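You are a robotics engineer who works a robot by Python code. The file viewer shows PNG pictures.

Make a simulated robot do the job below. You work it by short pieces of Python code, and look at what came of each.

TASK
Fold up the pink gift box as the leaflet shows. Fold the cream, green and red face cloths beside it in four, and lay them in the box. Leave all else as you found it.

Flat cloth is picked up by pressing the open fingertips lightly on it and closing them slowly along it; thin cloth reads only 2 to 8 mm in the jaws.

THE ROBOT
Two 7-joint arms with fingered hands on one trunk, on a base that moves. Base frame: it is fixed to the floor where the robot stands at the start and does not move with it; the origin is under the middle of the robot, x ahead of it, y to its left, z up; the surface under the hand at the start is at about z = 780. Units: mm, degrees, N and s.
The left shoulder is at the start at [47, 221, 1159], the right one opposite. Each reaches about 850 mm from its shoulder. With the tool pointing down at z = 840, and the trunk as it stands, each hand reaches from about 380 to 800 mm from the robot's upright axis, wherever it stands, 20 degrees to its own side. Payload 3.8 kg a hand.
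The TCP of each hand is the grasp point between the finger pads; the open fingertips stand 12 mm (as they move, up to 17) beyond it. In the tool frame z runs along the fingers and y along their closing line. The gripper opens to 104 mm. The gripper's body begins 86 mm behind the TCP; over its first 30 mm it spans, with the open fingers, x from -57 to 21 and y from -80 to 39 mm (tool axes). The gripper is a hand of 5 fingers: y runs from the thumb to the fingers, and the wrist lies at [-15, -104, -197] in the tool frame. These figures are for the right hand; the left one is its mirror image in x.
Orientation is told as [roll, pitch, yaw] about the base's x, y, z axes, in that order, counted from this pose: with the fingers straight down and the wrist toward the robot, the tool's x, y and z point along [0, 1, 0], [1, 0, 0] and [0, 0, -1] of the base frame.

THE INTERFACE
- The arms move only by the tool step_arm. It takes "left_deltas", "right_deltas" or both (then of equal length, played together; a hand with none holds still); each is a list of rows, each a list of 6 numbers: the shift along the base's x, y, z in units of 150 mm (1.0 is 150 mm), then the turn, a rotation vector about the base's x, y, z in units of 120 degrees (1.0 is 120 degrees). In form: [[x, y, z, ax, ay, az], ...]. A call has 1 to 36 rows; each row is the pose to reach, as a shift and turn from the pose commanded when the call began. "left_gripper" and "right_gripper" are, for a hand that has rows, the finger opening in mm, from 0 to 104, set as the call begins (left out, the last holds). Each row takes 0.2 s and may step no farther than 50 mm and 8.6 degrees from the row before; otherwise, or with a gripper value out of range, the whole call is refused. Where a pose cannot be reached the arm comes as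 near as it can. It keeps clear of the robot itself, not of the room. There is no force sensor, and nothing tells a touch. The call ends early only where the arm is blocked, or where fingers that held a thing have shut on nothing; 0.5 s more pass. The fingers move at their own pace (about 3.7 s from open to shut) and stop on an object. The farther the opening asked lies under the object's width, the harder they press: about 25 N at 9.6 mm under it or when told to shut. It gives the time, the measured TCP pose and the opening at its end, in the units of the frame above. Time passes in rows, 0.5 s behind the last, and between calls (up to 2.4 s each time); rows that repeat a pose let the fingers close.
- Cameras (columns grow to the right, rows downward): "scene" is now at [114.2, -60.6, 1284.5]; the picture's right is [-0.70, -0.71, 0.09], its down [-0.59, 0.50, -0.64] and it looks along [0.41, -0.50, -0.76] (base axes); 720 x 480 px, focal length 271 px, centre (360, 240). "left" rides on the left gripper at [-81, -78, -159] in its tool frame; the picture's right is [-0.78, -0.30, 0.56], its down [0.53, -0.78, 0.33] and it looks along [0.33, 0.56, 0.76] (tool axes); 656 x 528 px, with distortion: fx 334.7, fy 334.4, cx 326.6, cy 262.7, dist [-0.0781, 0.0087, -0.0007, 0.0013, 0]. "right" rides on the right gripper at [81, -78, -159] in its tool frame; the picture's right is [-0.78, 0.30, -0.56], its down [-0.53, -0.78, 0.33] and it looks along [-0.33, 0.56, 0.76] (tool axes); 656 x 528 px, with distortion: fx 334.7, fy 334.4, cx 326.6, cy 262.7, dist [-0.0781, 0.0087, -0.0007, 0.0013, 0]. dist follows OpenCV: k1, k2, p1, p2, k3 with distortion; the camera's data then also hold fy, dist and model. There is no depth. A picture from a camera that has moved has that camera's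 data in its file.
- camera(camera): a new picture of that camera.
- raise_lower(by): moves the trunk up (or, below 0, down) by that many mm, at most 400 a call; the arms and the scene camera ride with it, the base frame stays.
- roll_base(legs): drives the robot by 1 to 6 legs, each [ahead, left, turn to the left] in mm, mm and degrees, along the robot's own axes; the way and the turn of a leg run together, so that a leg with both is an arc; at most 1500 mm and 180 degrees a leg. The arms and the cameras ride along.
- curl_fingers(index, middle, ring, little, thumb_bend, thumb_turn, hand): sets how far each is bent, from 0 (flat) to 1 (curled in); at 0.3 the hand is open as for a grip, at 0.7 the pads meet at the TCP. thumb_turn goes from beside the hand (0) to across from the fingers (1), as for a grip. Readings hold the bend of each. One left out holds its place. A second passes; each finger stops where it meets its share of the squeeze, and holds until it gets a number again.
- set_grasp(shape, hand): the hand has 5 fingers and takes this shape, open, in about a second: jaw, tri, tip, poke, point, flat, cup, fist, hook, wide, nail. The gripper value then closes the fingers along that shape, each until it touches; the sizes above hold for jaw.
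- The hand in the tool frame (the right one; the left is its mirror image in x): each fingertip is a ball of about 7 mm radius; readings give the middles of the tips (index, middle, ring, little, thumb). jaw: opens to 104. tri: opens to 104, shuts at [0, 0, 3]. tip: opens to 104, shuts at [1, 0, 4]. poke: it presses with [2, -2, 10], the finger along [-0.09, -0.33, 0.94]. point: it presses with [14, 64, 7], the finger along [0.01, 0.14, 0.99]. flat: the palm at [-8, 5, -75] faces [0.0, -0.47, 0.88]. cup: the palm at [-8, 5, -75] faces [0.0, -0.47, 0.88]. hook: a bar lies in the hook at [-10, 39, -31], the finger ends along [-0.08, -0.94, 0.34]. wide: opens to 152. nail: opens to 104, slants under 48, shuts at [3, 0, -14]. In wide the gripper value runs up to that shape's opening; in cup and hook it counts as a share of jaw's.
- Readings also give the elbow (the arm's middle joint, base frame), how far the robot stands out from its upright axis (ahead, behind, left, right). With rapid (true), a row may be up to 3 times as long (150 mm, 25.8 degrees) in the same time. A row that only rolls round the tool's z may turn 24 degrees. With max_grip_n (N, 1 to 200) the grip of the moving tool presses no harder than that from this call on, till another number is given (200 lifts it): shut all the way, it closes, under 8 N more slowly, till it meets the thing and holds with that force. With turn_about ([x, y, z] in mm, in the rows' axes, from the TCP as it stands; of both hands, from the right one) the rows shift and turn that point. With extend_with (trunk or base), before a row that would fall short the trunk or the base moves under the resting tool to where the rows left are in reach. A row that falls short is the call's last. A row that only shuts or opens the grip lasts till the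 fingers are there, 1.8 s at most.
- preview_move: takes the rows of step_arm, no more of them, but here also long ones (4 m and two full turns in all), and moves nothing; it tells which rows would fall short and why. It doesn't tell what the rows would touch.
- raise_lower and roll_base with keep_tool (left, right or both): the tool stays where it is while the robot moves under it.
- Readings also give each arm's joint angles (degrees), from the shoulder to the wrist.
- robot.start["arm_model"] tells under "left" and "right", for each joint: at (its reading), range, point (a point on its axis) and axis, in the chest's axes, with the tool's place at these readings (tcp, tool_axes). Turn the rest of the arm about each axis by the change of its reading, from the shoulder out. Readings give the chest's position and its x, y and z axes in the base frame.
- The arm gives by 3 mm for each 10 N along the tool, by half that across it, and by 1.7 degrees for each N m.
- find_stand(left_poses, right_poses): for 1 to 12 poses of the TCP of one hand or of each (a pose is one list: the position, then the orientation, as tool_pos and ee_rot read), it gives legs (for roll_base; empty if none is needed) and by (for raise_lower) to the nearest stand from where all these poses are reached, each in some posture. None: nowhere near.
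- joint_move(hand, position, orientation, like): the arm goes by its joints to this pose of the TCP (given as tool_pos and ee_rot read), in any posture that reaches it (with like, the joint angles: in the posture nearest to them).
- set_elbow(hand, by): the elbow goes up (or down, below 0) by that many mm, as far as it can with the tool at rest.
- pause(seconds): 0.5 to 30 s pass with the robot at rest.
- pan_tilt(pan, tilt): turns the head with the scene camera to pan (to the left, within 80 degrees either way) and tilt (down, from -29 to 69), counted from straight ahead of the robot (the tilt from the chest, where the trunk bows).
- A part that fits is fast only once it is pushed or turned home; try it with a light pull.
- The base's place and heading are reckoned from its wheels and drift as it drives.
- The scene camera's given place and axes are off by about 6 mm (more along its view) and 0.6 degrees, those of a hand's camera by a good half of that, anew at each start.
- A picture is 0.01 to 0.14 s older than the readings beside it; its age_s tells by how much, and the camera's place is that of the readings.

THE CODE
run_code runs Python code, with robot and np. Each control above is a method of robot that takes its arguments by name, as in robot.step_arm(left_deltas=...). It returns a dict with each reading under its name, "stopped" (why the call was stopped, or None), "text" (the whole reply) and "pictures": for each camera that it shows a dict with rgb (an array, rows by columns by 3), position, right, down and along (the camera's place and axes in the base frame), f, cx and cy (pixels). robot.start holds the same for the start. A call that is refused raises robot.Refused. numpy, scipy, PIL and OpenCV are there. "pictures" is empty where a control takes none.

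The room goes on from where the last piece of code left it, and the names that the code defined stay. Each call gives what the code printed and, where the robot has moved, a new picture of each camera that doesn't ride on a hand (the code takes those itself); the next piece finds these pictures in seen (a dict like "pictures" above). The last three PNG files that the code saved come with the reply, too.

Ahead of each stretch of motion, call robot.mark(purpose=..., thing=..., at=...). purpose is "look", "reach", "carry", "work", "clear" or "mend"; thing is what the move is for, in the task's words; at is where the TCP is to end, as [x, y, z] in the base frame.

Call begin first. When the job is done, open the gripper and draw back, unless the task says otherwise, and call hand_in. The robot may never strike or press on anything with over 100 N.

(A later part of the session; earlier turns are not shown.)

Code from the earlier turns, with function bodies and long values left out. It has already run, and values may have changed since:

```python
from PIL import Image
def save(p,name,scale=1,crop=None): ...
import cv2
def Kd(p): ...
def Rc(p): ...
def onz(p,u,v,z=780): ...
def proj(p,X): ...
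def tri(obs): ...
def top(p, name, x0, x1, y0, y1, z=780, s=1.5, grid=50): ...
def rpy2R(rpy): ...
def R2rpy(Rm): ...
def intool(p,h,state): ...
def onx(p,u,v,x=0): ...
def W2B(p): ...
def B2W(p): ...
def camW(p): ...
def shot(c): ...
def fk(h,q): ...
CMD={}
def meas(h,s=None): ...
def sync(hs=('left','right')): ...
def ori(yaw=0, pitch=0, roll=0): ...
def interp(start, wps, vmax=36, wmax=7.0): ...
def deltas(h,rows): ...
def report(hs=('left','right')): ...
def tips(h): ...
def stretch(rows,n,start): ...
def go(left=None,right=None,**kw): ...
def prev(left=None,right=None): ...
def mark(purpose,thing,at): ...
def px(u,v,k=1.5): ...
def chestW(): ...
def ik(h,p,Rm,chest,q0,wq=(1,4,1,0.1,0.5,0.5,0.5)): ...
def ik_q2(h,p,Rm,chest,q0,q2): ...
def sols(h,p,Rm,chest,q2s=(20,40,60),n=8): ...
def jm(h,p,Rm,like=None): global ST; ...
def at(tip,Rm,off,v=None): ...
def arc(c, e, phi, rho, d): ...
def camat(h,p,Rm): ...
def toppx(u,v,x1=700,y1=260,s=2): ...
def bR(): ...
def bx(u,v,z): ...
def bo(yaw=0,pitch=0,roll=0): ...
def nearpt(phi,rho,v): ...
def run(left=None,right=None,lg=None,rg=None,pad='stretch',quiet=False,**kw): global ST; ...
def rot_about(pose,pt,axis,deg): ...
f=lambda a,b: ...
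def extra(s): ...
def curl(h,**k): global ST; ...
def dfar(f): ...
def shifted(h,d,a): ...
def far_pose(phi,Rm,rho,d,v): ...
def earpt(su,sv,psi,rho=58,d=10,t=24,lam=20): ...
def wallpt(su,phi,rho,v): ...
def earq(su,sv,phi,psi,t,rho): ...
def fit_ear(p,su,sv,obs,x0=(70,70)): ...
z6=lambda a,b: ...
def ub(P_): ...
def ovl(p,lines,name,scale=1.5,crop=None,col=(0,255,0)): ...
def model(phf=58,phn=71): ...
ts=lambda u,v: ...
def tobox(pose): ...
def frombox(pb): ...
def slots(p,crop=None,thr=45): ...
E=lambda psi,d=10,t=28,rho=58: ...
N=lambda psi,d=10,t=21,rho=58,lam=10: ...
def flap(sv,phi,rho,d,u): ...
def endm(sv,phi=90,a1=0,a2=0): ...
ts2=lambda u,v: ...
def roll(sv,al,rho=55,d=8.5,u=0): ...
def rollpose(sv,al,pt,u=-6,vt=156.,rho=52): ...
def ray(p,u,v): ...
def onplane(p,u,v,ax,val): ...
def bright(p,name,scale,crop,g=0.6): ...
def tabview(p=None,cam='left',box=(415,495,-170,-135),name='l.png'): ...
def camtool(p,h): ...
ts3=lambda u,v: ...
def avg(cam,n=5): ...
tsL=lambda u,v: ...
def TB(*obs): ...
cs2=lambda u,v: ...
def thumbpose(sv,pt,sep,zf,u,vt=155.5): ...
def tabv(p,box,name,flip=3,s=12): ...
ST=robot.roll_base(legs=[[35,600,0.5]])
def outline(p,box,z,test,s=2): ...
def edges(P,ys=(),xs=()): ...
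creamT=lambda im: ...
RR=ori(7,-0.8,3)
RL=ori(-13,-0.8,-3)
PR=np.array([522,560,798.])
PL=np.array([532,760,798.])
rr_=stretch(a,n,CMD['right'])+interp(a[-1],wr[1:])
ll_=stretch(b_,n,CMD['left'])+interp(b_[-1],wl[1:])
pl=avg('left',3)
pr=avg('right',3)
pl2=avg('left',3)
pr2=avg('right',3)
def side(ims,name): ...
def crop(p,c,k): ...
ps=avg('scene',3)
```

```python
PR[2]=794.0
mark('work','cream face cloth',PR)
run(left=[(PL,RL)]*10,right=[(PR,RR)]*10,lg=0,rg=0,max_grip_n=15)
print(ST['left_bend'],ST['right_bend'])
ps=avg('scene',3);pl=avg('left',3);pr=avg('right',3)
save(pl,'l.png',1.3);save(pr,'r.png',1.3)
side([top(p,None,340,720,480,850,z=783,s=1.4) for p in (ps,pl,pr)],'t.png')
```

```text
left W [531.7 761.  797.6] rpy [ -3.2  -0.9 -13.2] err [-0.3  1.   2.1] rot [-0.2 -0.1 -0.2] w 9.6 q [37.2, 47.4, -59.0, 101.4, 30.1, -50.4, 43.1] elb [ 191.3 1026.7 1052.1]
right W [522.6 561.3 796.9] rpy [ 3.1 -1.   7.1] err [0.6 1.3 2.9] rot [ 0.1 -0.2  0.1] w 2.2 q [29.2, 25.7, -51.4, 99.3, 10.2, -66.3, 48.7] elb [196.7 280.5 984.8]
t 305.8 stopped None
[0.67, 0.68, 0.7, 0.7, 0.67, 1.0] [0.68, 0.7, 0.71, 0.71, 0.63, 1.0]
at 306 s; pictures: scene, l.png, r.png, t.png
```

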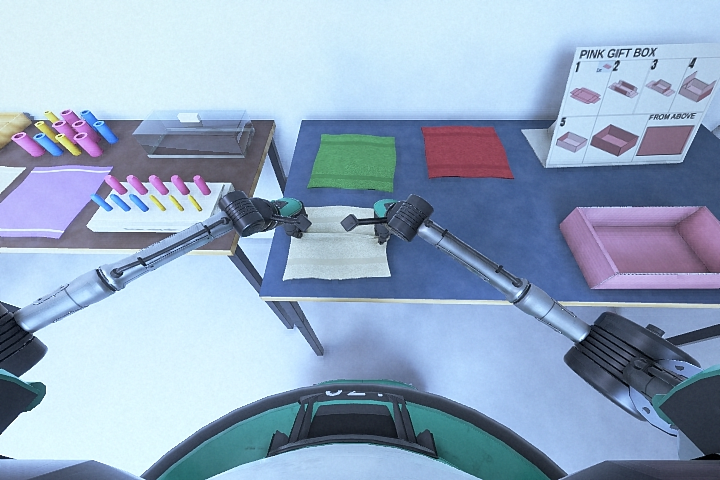

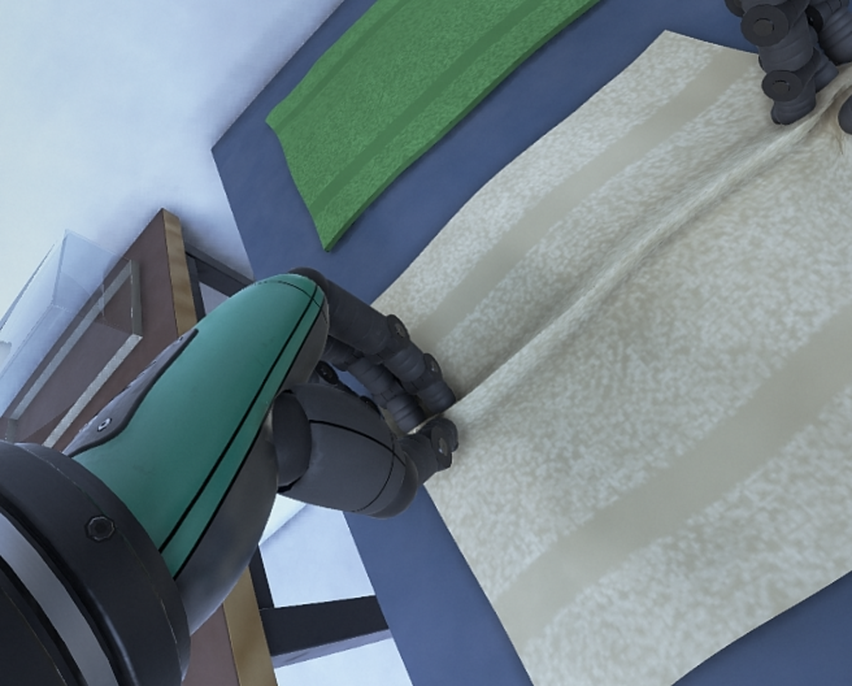

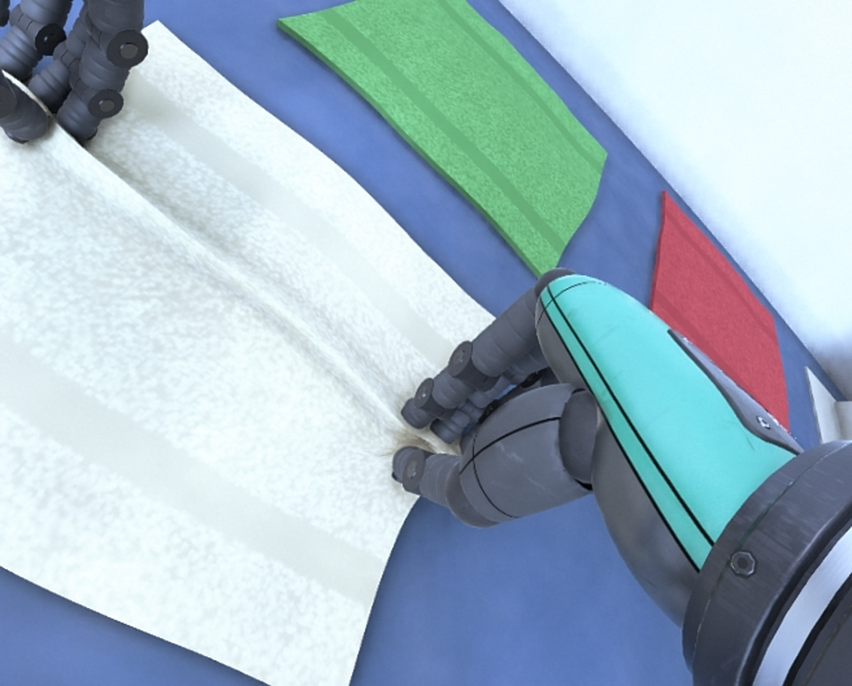

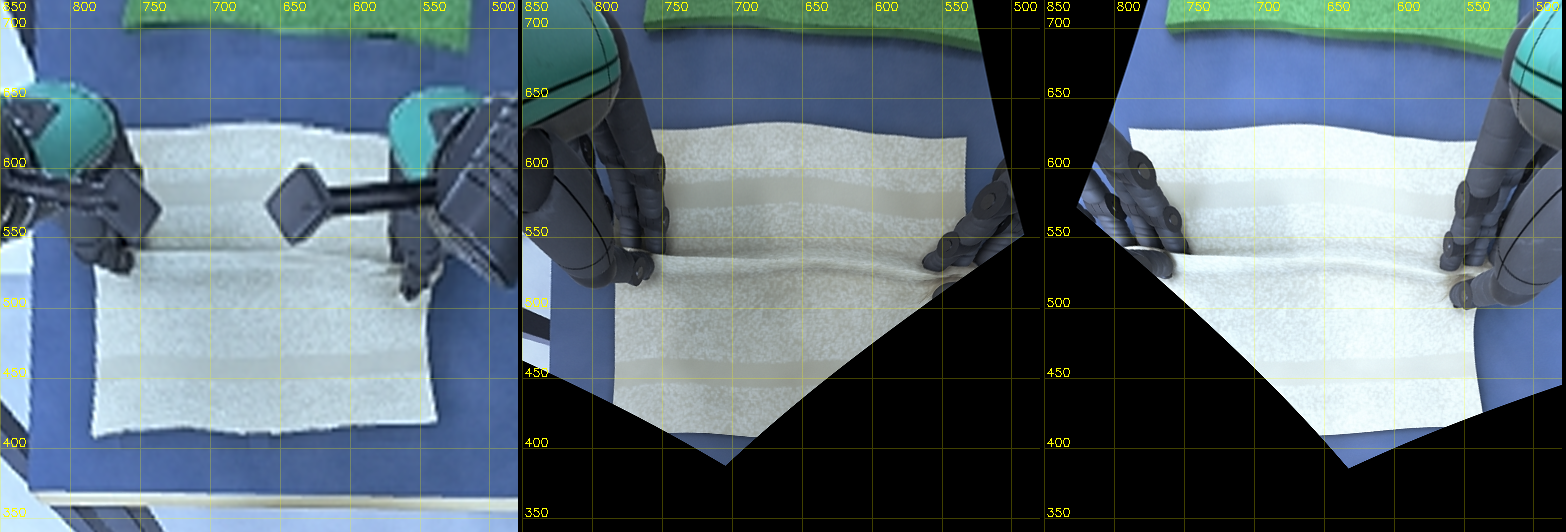

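```python
print(tips('left'),tips('right'));print(np.array(ST['left_fingertips']),np.array(ST['right_fingertips']))
side([crop(pl,(290,270,400,390),5),crop(pr,(260,280,380,400),5)],'t.png')
side([crop(pl,(556,0,656,130),5),crop(pr,(0,0,130,130),5)],'t2.png')
```

```text
[[542.  751.6 793.6]
 [543.7 769.  794.1]
 [543.3 786.7 796.2]
 [548.9 800.9 807.2]
 [525.9 760.4 797.3]] [[525.8 568.2 791.7]
 [530.5 551.2 791.7]
 [531.3 534.3 795.5]
 [532.3 518.8 806.2]
 [504.5 560.4 793.1]]
[[ -6.5  12.1   4.6]
 [ 10.7   9.8   3.1]
 [ 27.7   5.4  -0.1]
 [ 42.2   7.7 -11.9]
 [ -1.9  -5.5   0.3]] [[  6.1   3.9   5.6]
 [-11.3   6.5   4.7]
 [-27.9   5.3   0. ]
 [-42.8   4.5 -11.6]
 [  1.1 -18.2   3.5]]
at 306 s; pictures: t.png, t2.png
```

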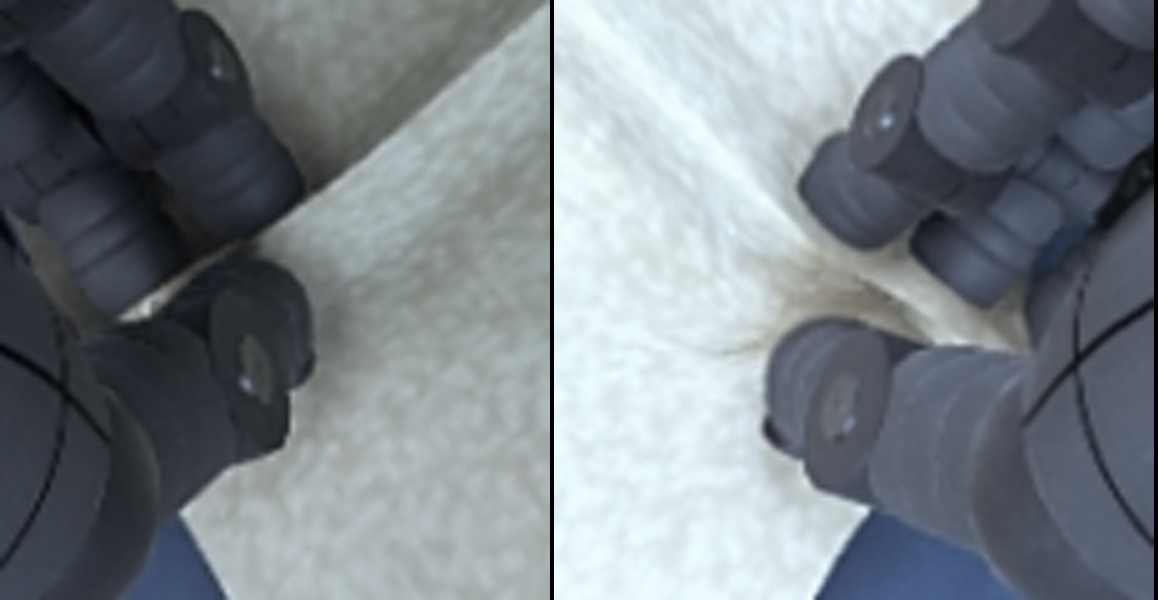

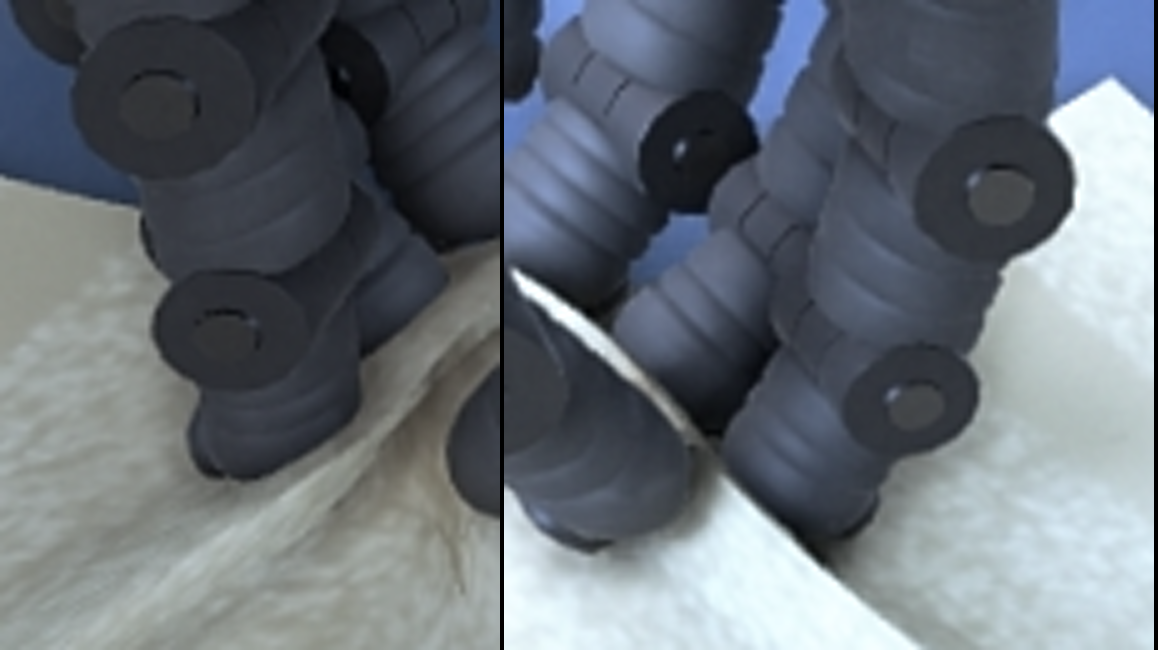

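```python
mark('mend','cream face cloth',PL)
curl('left',thumb_bend=0.52)
ft=PL+RL@np.array([2,11,4.])
pose=rot_about((PL,RL),ft,RL[:,0],-2.5)
print(R2rpy(pose[1]),pose[0])
go(left=[pose])
print(tips('left'))
pl=avg('left',3);pr=avg('right',3);ps=avg('scene',3)
side([top(p,None,340,720,480,850,z=783,s=1.4) for p in (ps,pl,pr)],'t.png')
side([crop(pl,(290,270,400,420),4),crop(pr,(0,0,150,150),4)],'t2.png')
```

```text
[[-5.2, -0.6, 0.1], [11.2, 4.3, 0.9], [27.9, 5.1, -0.4], [42.7, 7.5, -11.9], [0.9, -27.8, 3.8]] [0.73, 0.71, 0.71, 0.71, 0.58, 1.0]
[ -3.   -3.3 -12.9] [531.8 760.  795. ]
left W [531.4 759.9 797.9] rpy [ -3.2  -3.2 -13. ] err [-0.4 -0.1  2.9] rot [-0.2  0.1 -0.1] w 13.9 q [35.7, 47.8, -58.6, 102.3, 26.9, -48.6, 45.1] elb [ 185.5 1028.  1050.1]
t 307.8 stopped None
[[529.7 755.  798.1]
 [538.2 769.8 796.6]
 [542.7 785.9 797. ]
 [548.  800.6 807.8]
 [503.5 767.5 792.7]]
at 308 s; pictures: scene, t.png, t2.png
```

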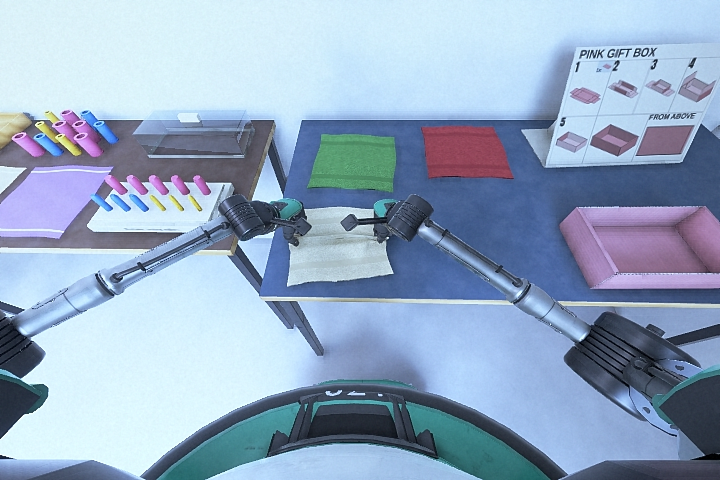

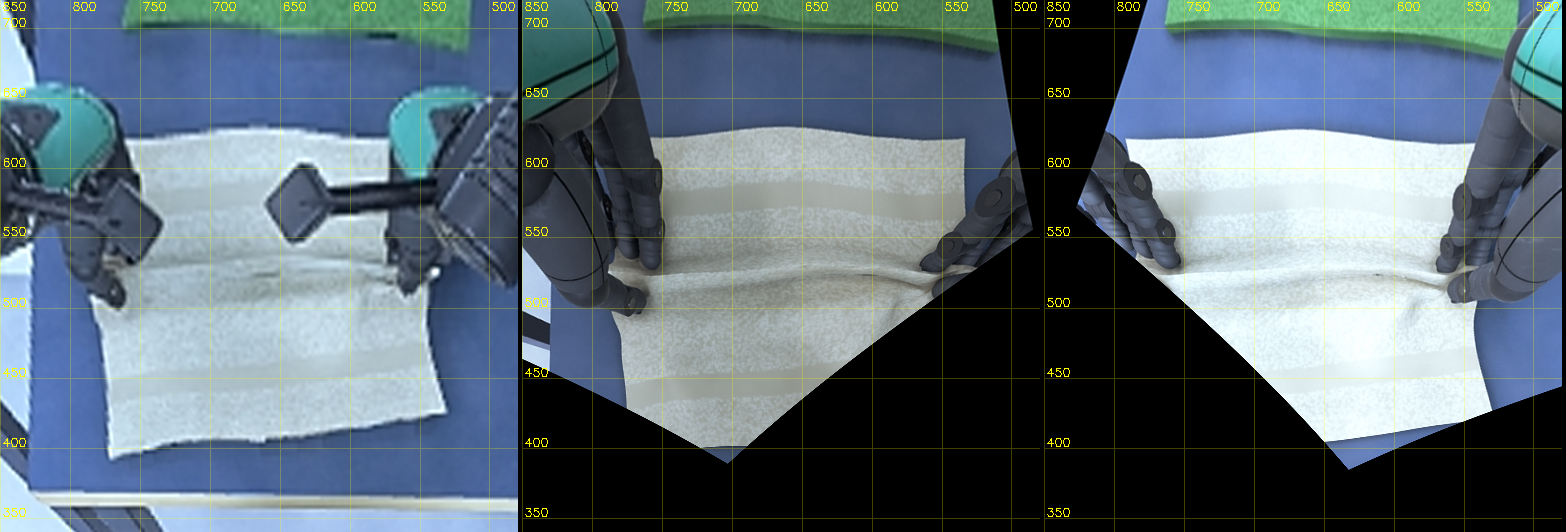

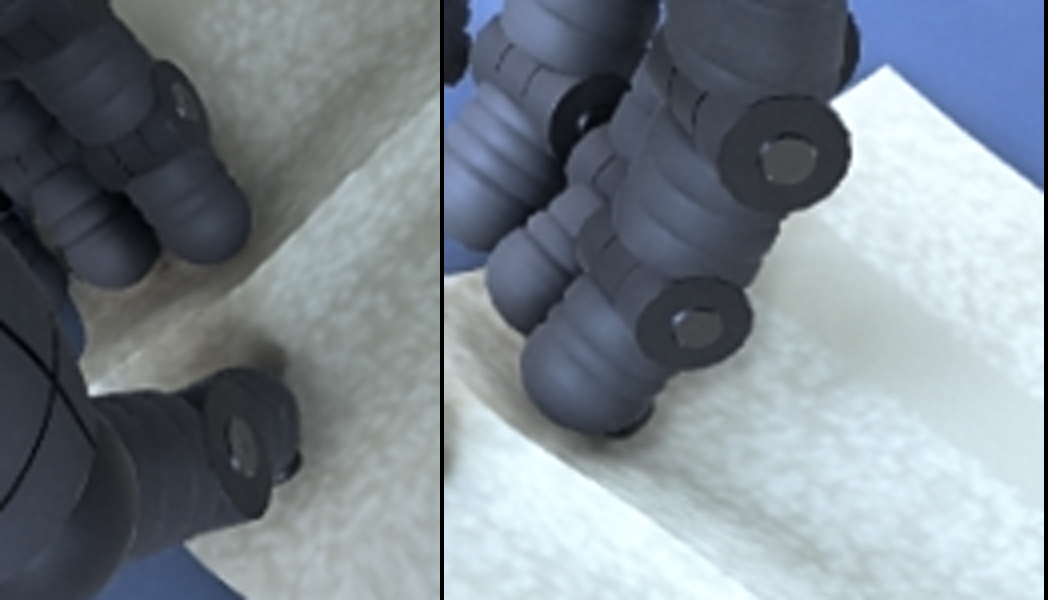

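```python
RL=ori(-10,-1.6,-3);PL=np.array([506.5,760,797.5])
p0,Ra=CMD['left']
mark('mend','cream face cloth',PL)
go(left=[(p0+[0,0,8],Ra),(p0+[-3,0,10],Ra),(PL+[0,0,7],RL,4),(PL+[0,0,2],RL),(PL,RL)],lg=60)
print(tips('left'))
pl=avg('left',3);pr=avg('right',3);ps=avg('scene',3)
side([top(p,None,340,720,480,850,z=783,s=1.4) for p in (ps,pl,pr)],'t.png')
```

```text
left W [505.9 761.6 798.5] rpy [-3.  -1.8 -9.9] err [-0.6  1.6  1. ] rot [-0.  -0.2  0.1] w 60.8 q [33.5, 50.2, -58.8, 107.9, 23.4, -52.8, 51.6] elb [ 175.5 1036.4 1052.1]
t 310.1 stopped None
[[541.5 748.6 795.2]
 [544.9 765.2 795. ]
 [548.4 782.7 797.2]
 [551.9 797.9 809.4]
 [468.3 767.3 794.4]]
at 310 s; pictures: scene, t.png
```

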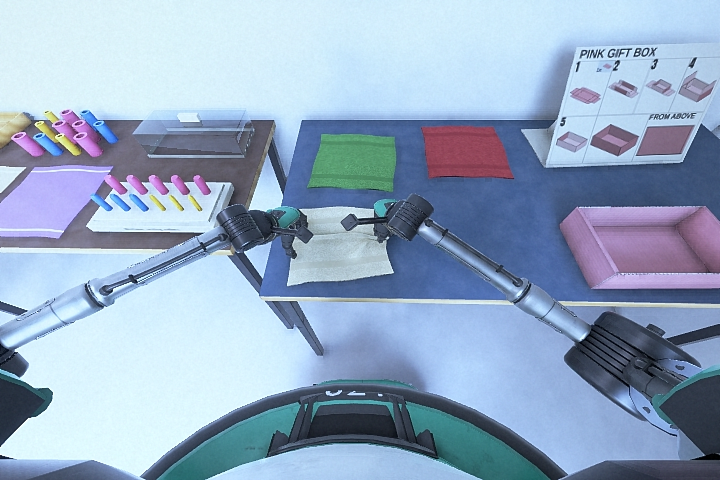

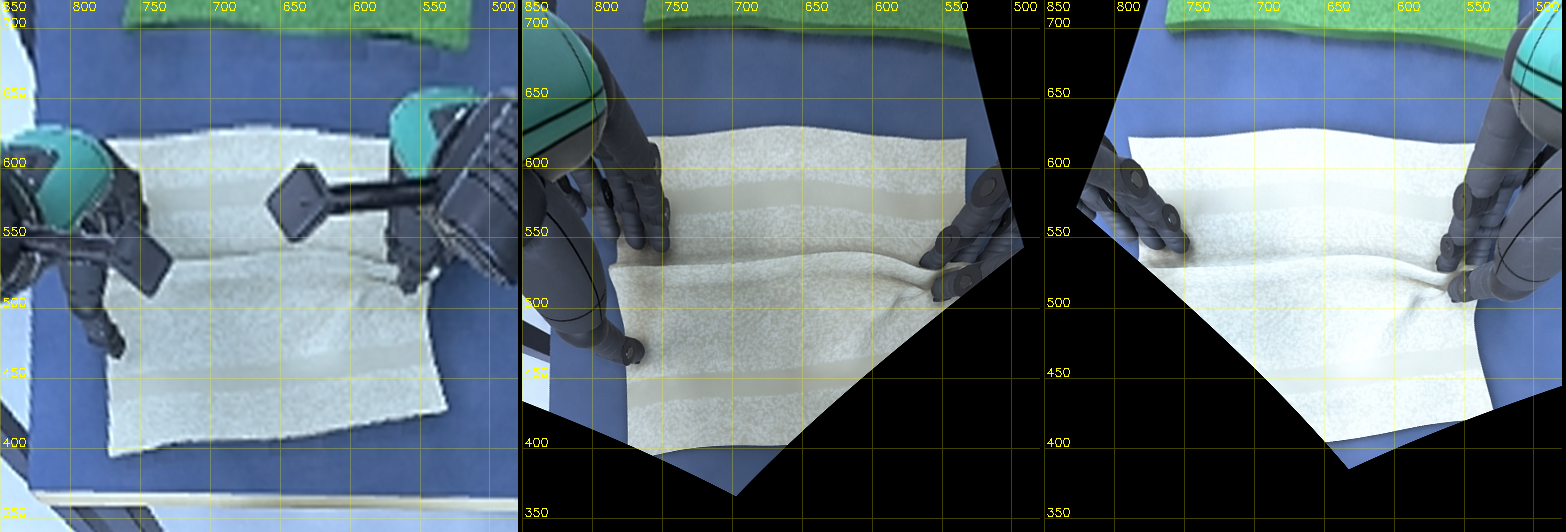

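```python
PL=np.array([508,757,794.3])
mark('mend','cream face cloth',PL)
run(left=[(PL,RL)]*10,lg=0,max_grip_n=15)
print(np.array(ST['left_fingertips']),np.array(ST['right_fingertips']),ST['right_gripper_width'])
pl=avg('left',3);pr=avg('right',3);ps=avg('scene',3)
side([top(p,None,340,720,480,850,z=783,s=1.4) for p in (ps,pl,pr)],'t.png')
save(pl,'l.png',1.3);save(pr,'r.png',1.3)
```

```text
left W [508.6 757.8 798.2] rpy [-3.1 -2.  -9.9] err [0.6 0.8 3.9] rot [-0.2 -0.4  0.1] w 4.4 q [33.8, 49.3, -58.9, 107.3, 23.0, -52.9, 51.6] elb [ 177.5 1033.8 1050. ]
t 312.5 stopped None
[[ -6.5   6.9   5. ]
 [ 11.1   8.1   4.1]
 [ 27.8   2.1   0.9]
 [ 43.3   3.9 -11.6]
 [  0.  -16.8   3.8]] [[  9.6   2.1   3.7]
 [-11.9   3.2   5.6]
 [-26.8  -1.5  -0.3]
 [-43.1   1.4 -11.9]
 [  1.8 -14.7   4.4]] 0.0
at 313 s; pictures: scene, t.png, l.png, r.png
```

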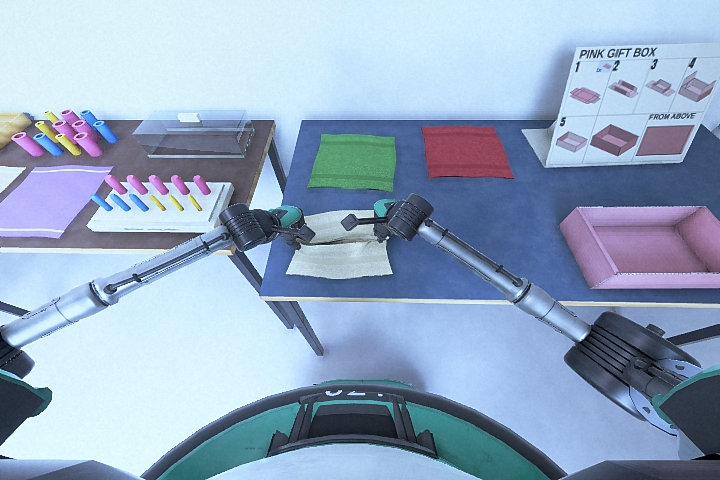

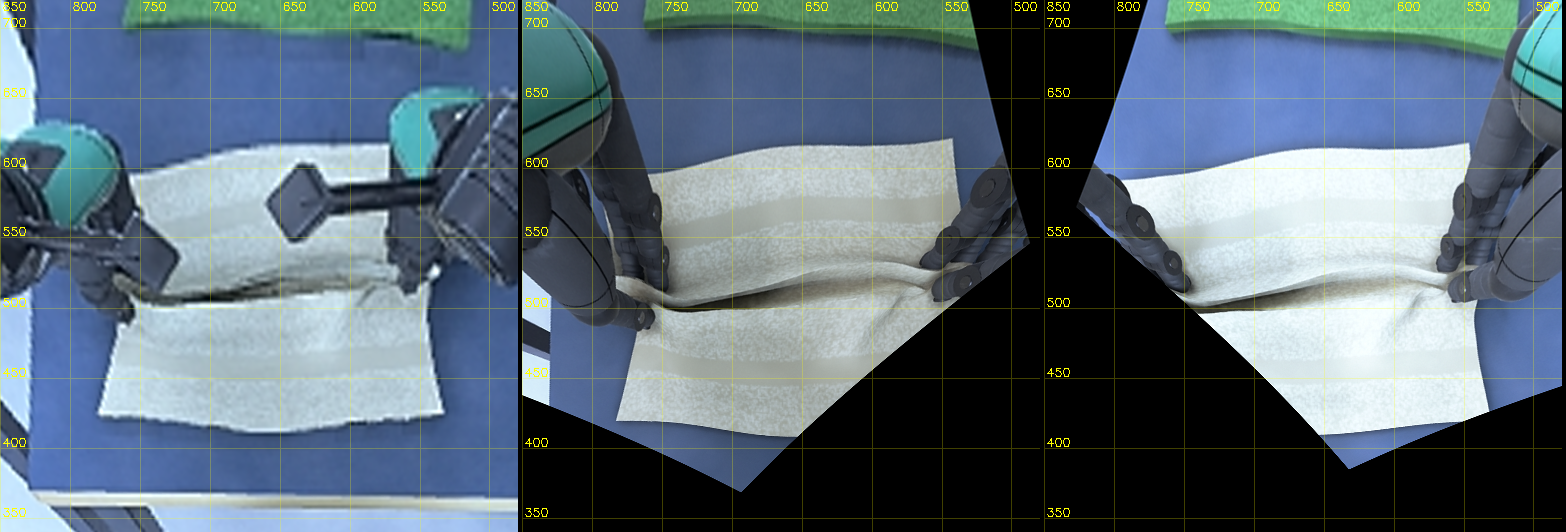

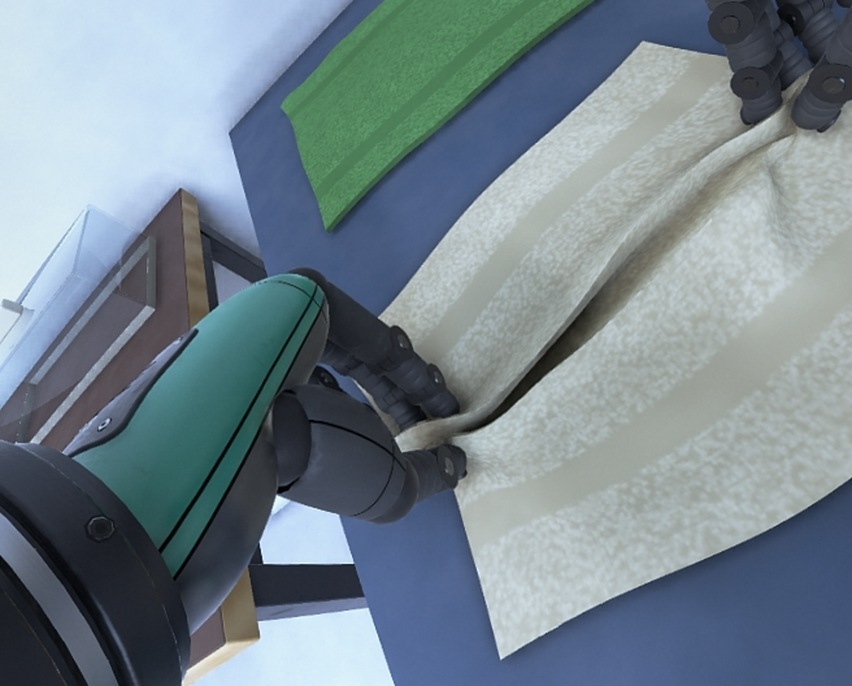

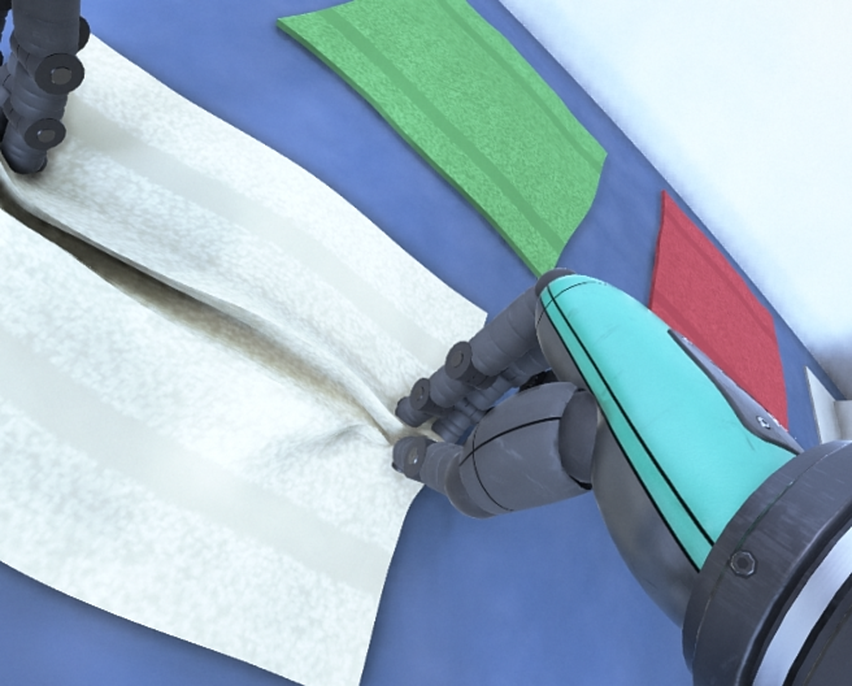

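```python
mark('work','cream face cloth',[540,540,915])
RR2=ori(7,-8,3);RL2=ori(-9,-8,-3)
go(left=[(PL+[1,0,14],RL,7),([540,738,915],RL2,18)],right=[(PR+[0,0,14],RR,7),([540,541,915],RR2,18)])
print(np.array(ST['left_fingertips']),np.array(ST['right_fingertips']))
pl=avg('left',3);pr=avg('right',3);ps=avg('scene',3)
save(ps,'s.png',3,(220,130,500,330));save(pl,'l.png',1.3);save(pr,'r.png',1.3)
```

```text
left W [540.5 739.8 915. ] rpy [-2.9 -7.9 -8.9] err [ 0.5  1.8 -0. ] rot [0.1 0.1 0.1] w 0.0 q [42.3, 49.4, -54.3, 116.0, 27.3, -63.9, 51.8] elb [ 202.6 1034.6 1073. ]
right W [540.3 541.5 915.5] rpy [ 3.2 -7.7  6.8] err [0.3 0.5 0.5] rot [ 0.2  0.3 -0.2] w 0.0 q [34.2, 30.8, -45.6, 113.2, 14.8, -75.6, 47.1] elb [ 212.1  255.1 1009. ]
t 315.2 stopped None
[[ -4.4   6.2   4.8]
 [ 10.7   5.3   3.4]
 [ 27.5   0.3  -0.1]
 [ 42.2   1.4 -11.5]
 [  1.6 -13.5   3.2]] [[  9.6   2.1   3.7]
 [-12.1   3.4   4.7]
 [-26.8  -1.5  -0.3]
 [-43.1   1.4 -11.9]
 [  2.3 -12.8   4. ]]
at 316 s; pictures: scene, s.png, l.png, r.png
```

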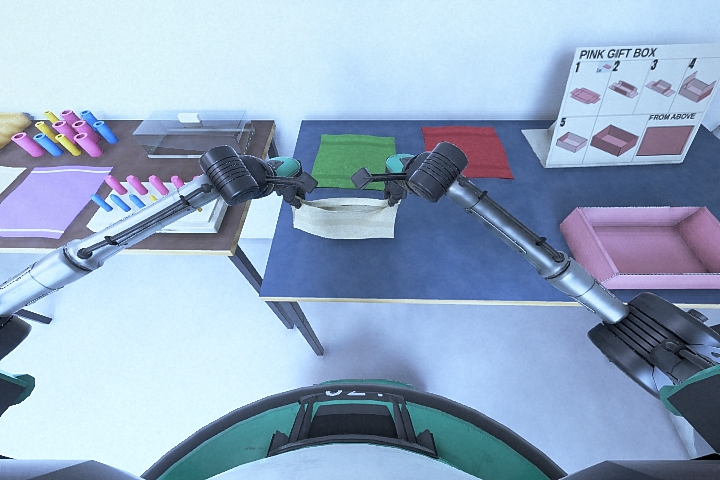

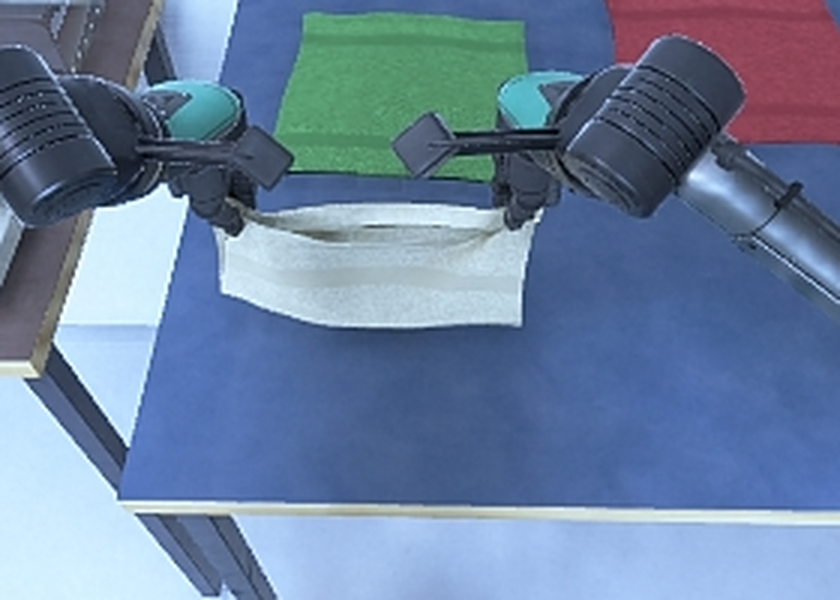

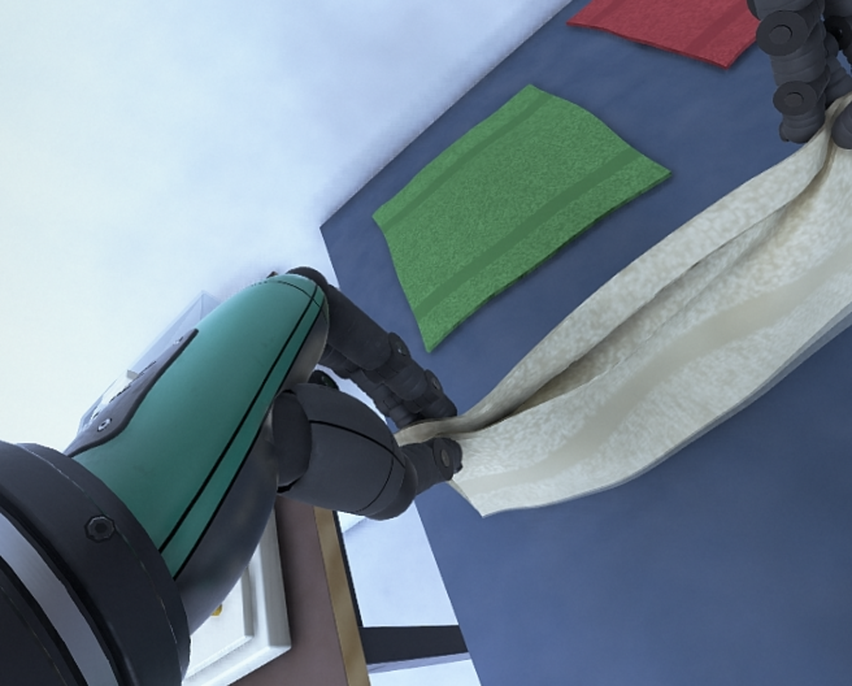

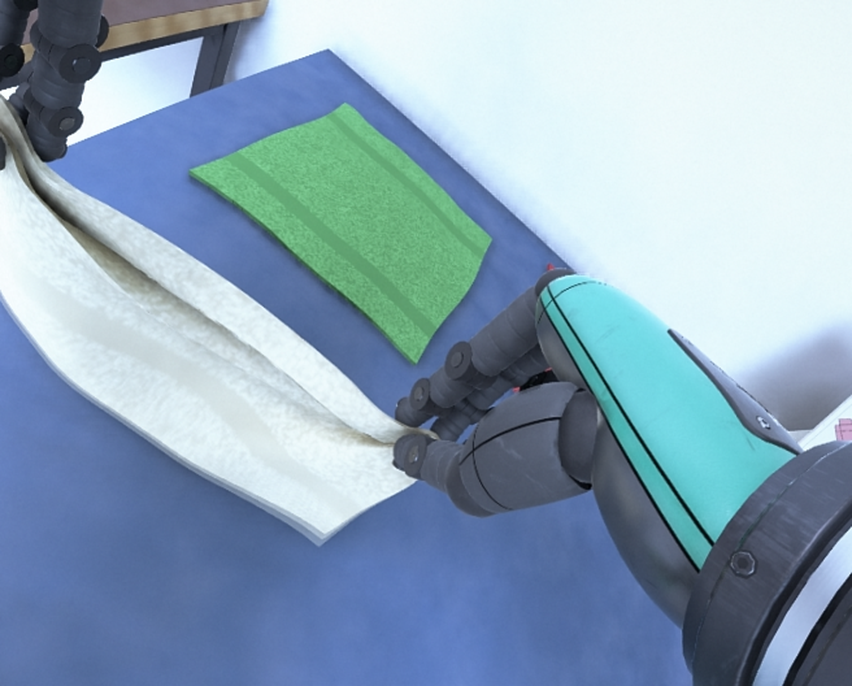

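```python
def two(x,yc,z,pitch,half,v=None,yaw=0,yi=8,rl=3):
    d=np.array([-np.sin(np.radians(yaw)),np.cos(np.radians(yaw)),0])*half
    c=np.array([x,yc,z],float)
    l=(c+d,ori(yaw-yi,pitch,-rl));r=(c-d,ori(yaw+yi,pitch,rl))
    return (l+(v,),r+(v,)) if v else (l,r)
path=[two(524,638,892,-14,100.5),two(506,637,877,-19,101.5),two(486,636,862,-23,102),two(467,635,846,-27,102),two(449,634,830,-30,102),two(433,633,816,-32,102),two(422,633,809,-32,102)]
L_=[p[0] for p in path];R_=[p[1] for p in path]
print([round(float(np.linalg.norm((r[0]+r[1]@[81,-78,-159])-(l[0]+l[1]@[-81,-78,-159])))) for r,l in zip(R_,L_)])
mark('work','cream face cloth',R_[-1][0])
go(left=[w+(14,) for w in L_],right=[w+(14,) for w in R_])
pl=avg('left',3);pr=avg('right',3);ps=avg('scene',3)
save(ps,'s.png',3,(220,150,500,350));save(pl,'l.png',1.3);save(pr,'r.png',1.3)
```

```text
[89, 95, 98, 100, 102, 103, 103]
left W [421.  736.6 809.3] rpy [ -2.9 -31.9  -8.3] err [-1.   1.6  0.3] rot [ 0.1  0.1 -0.2] w 0.0 q [3.2, 54.8, -56.6, 122.4, -48.4, -47.8, 95.2] elb [  74. 1052. 1036.]
right W [421.9 531.7 810.2] rpy [  3.1 -31.9   7.9] err [-0.1  0.7  1.2] rot [ 0.1  0.1 -0. ] w 0.0 q [-3.5, 40.2, -50.1, 120.3, -48.8, -47.3, 81.8] elb [ 52.1 214.2 985.8]
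t 319.8 stopped None
at 320 s; pictures: scene, s.png, l.png, r.png
```

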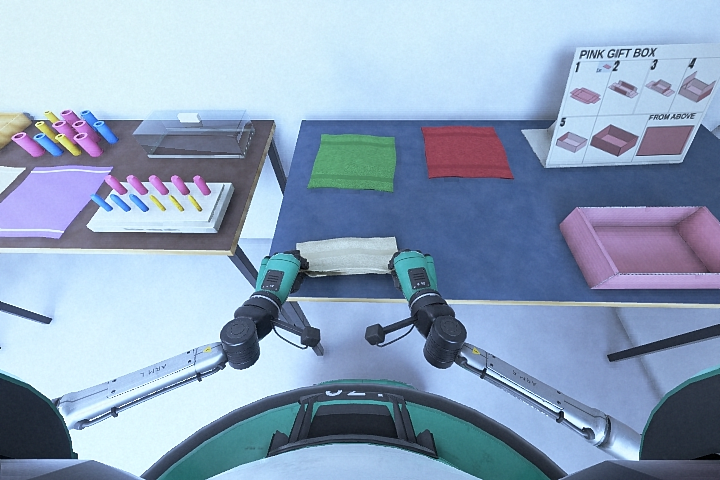

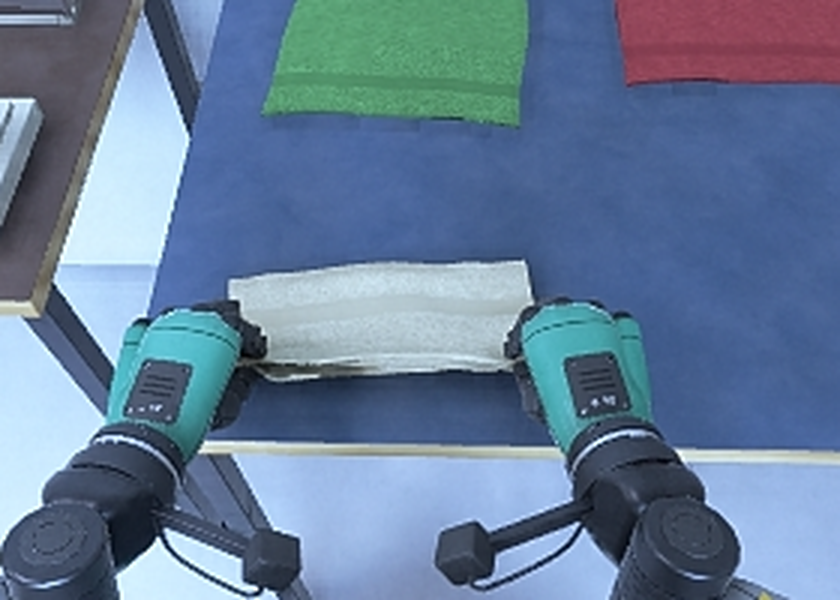

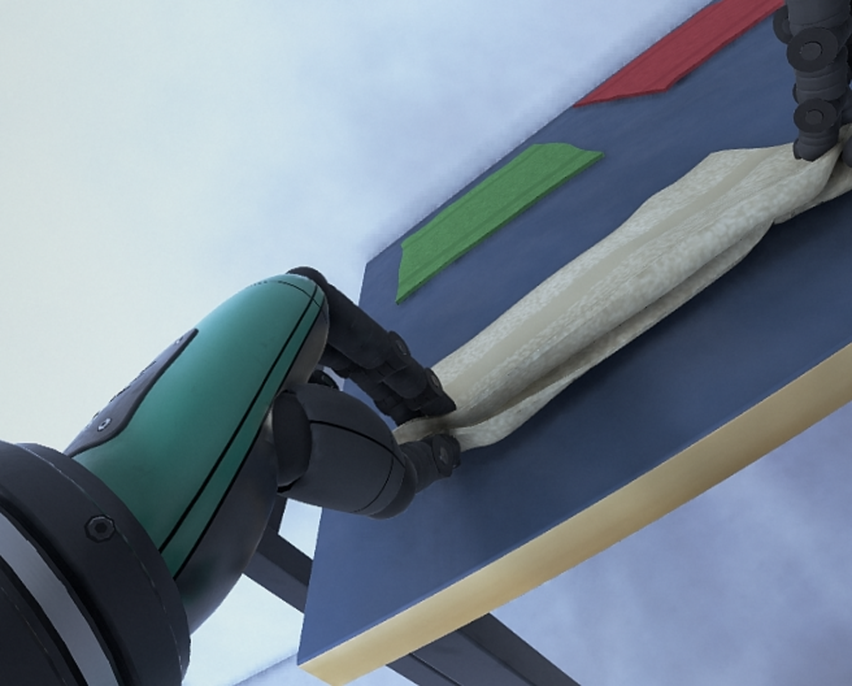

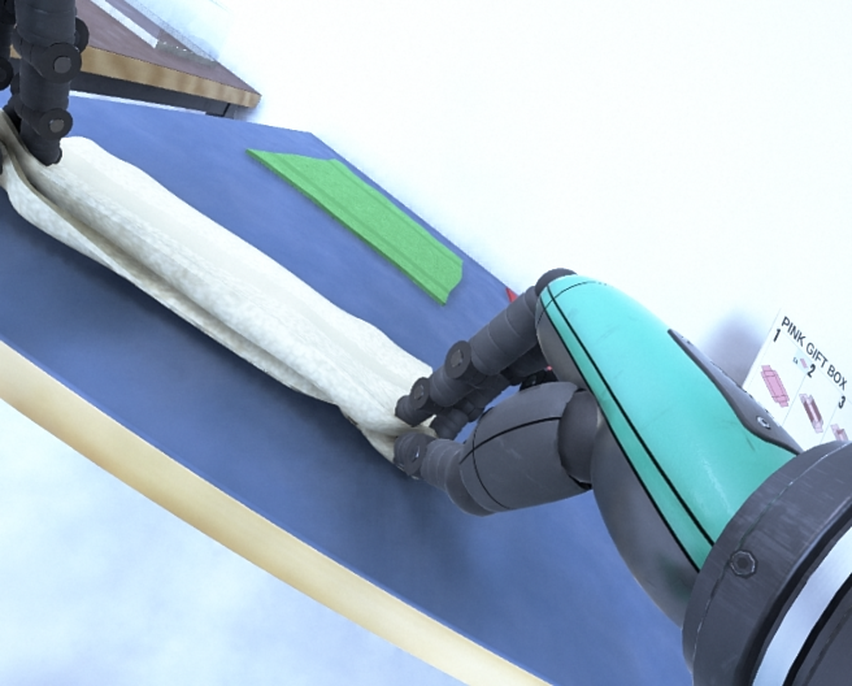

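```python
pL,RLa=CMD['left'];pR,RRa=CMD['right']
def rel(p,Rm): return [(p+[0,0,2],Rm),(p+[-1,0,4],Rm),(p+[-3,0,6],Rm),(p+[-10,0,8],Rm),(p+[-20,0,14],Rm),(p+[-28,0,30],Rm)]
mark('clear','cream face cloth',[420,520,885])
go(left=rel(pL,RLa)+[([410,775,895],ori(-15,-20,-3),22)],right=rel(pR,RRa)+[([420,520,885],ori(28,-18,2),22)],lg=44,rg=44,pad='hold')
pl=avg('left',3);pr=avg('right',3);ps=avg('scene',3)
save(ps,'s.png',3,(220,150,500,350));save(pl,'l.png',1.3);save(pr,'r.png',1.3)
```

```text
left W [410.2 777.  894.8] rpy [ -2.9 -20.  -15.3] err [ 0.2  2.  -0.2] rot [ 0.1 -0.  -0.3] w 45.6 q [11.3, 78.0, -49.0, 140.5, -7.9, -43.6, 79.2] elb [  89.  1109.3 1144.9]
right W [420.5 520.2 885.3] rpy [  2.  -17.8  28.1] err [0.5 0.2 0.3] rot [-0.1  0.2  0.1] w 43.3 q [16.5, 59.6, -50.1, 134.8, 7.7, -45.7, 50.3] elb [ 118.2  145.1 1065.1]
t 322.3 stopped None
at 322 s; pictures: scene, s.png, l.png, r.png
```

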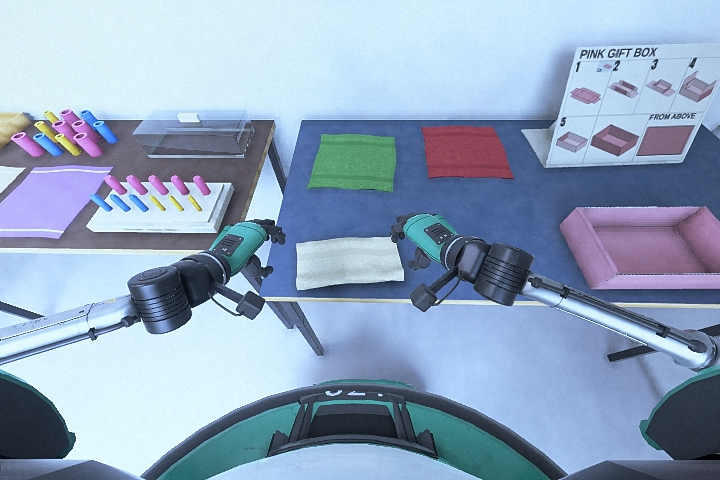

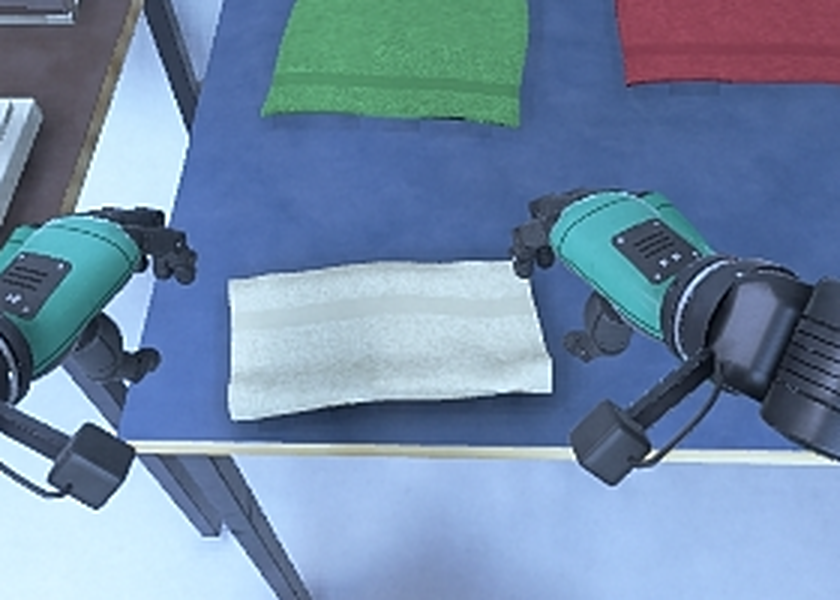

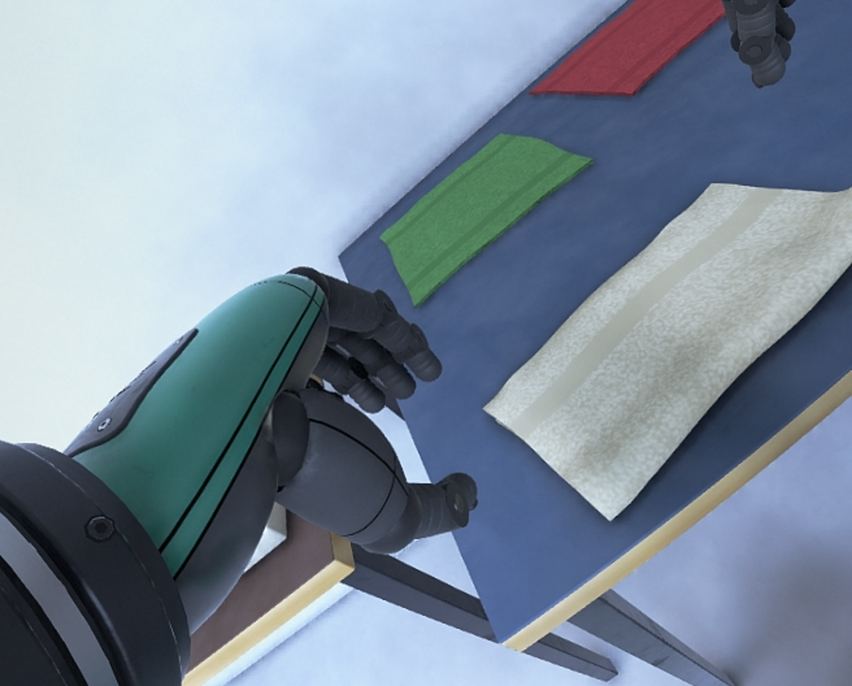

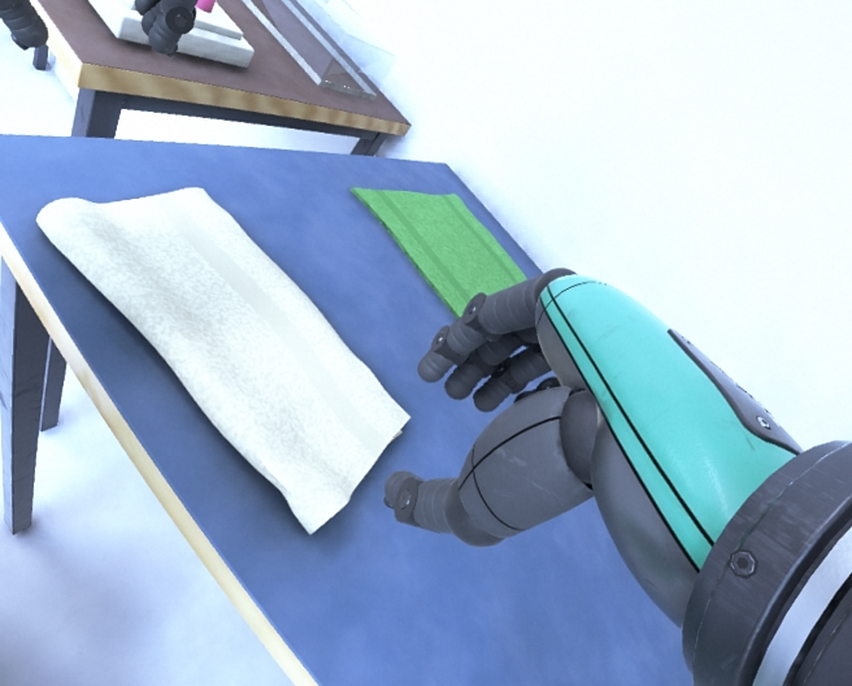

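```python
side([top(p,None,340,600,470,800,z=788,s=1.55) for p in (ps,pl,pr)],'t.png')
creamT2=lambda im:(im[...,0]>125)&(im[...,2]-im[...,0]<45)
for n,p in (('s',ps),('l',pl),('r',pr)):
    P=outline(p,(372,600,480,800),788,creamT2);print(n);edges(P,ys=(520,570,630,690,740),xs=(410,440,470,500))
side([crop(pl,(350,280,500,420),4),crop(pr,(200,290,340,430),4)],'t2.png')
```

```text
s
 Y 520 X 406.0 507.5 mid 456.75 len 101.5
 Y 570 X 403.0 524.5 mid 463.75 len 121.5
 Y 630 X 400.5 524.0 mid 462.25 len 123.5
 Y 690 X 392.0 516.5 mid 454.25 len 124.5
 Y 740 X 384.5 508.5 mid 446.5 len 124.0
 X 410 Y 510.0 751.5 mid 630.75 len 241.5
 X 440 Y 510.5 754.0 mid 632.25 len 243.5
 X 470 Y 516.0 757.5 mid 636.75 len 241.5
 X 500 Y 519.0 762.0 mid 640.5 len 243.0
l
 Y 520 X 420.5 524.5 mid 472.5 len 104.0
 Y 570 X 398.0 523.0 mid 460.5 len 125.0
 Y 630 X 396.0 520.5 mid 458.25 len 124.5
 Y 690 X 388.5 514.5 mid 451.5 len 126.0
 Y 740 X 380.0 509.0 mid 444.5 len 129.0
 X 410 Y 535.5 750.5 mid 643.0 len 215.0
 X 440 Y 502.5 754.0 mid 628.25 len 251.5
 X 470 Y 508.5 758.5 mid 633.5 len 250.0
 X 500 Y 512.5 765.0 mid 638.75 len 252.5
r
 Y 520 X 402.5 514.5 mid 458.5 len 112.0
 Y 570 X 399.5 523.5 mid 461.5 len 124.0
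 Y 630 X 397.5 521.5 mid 459.5 len 124.0
 Y 690 X 389.5 515.0 mid 452.25 len 125.5
 Y 740 X 381.5 509.5 mid 445.5 len 128.0
 X 410 Y 509.5 764.0 mid 636.75 len 254.5
 X 440 Y 510.5 759.5 mid 635.0 len 249.0
 X 470 Y 515.0 763.5 mid 639.25 len 248.5
 X 500 Y 518.0 767.5 mid 642.75 len 249.5
at 322 s; pictures: t.png, t2.png
```

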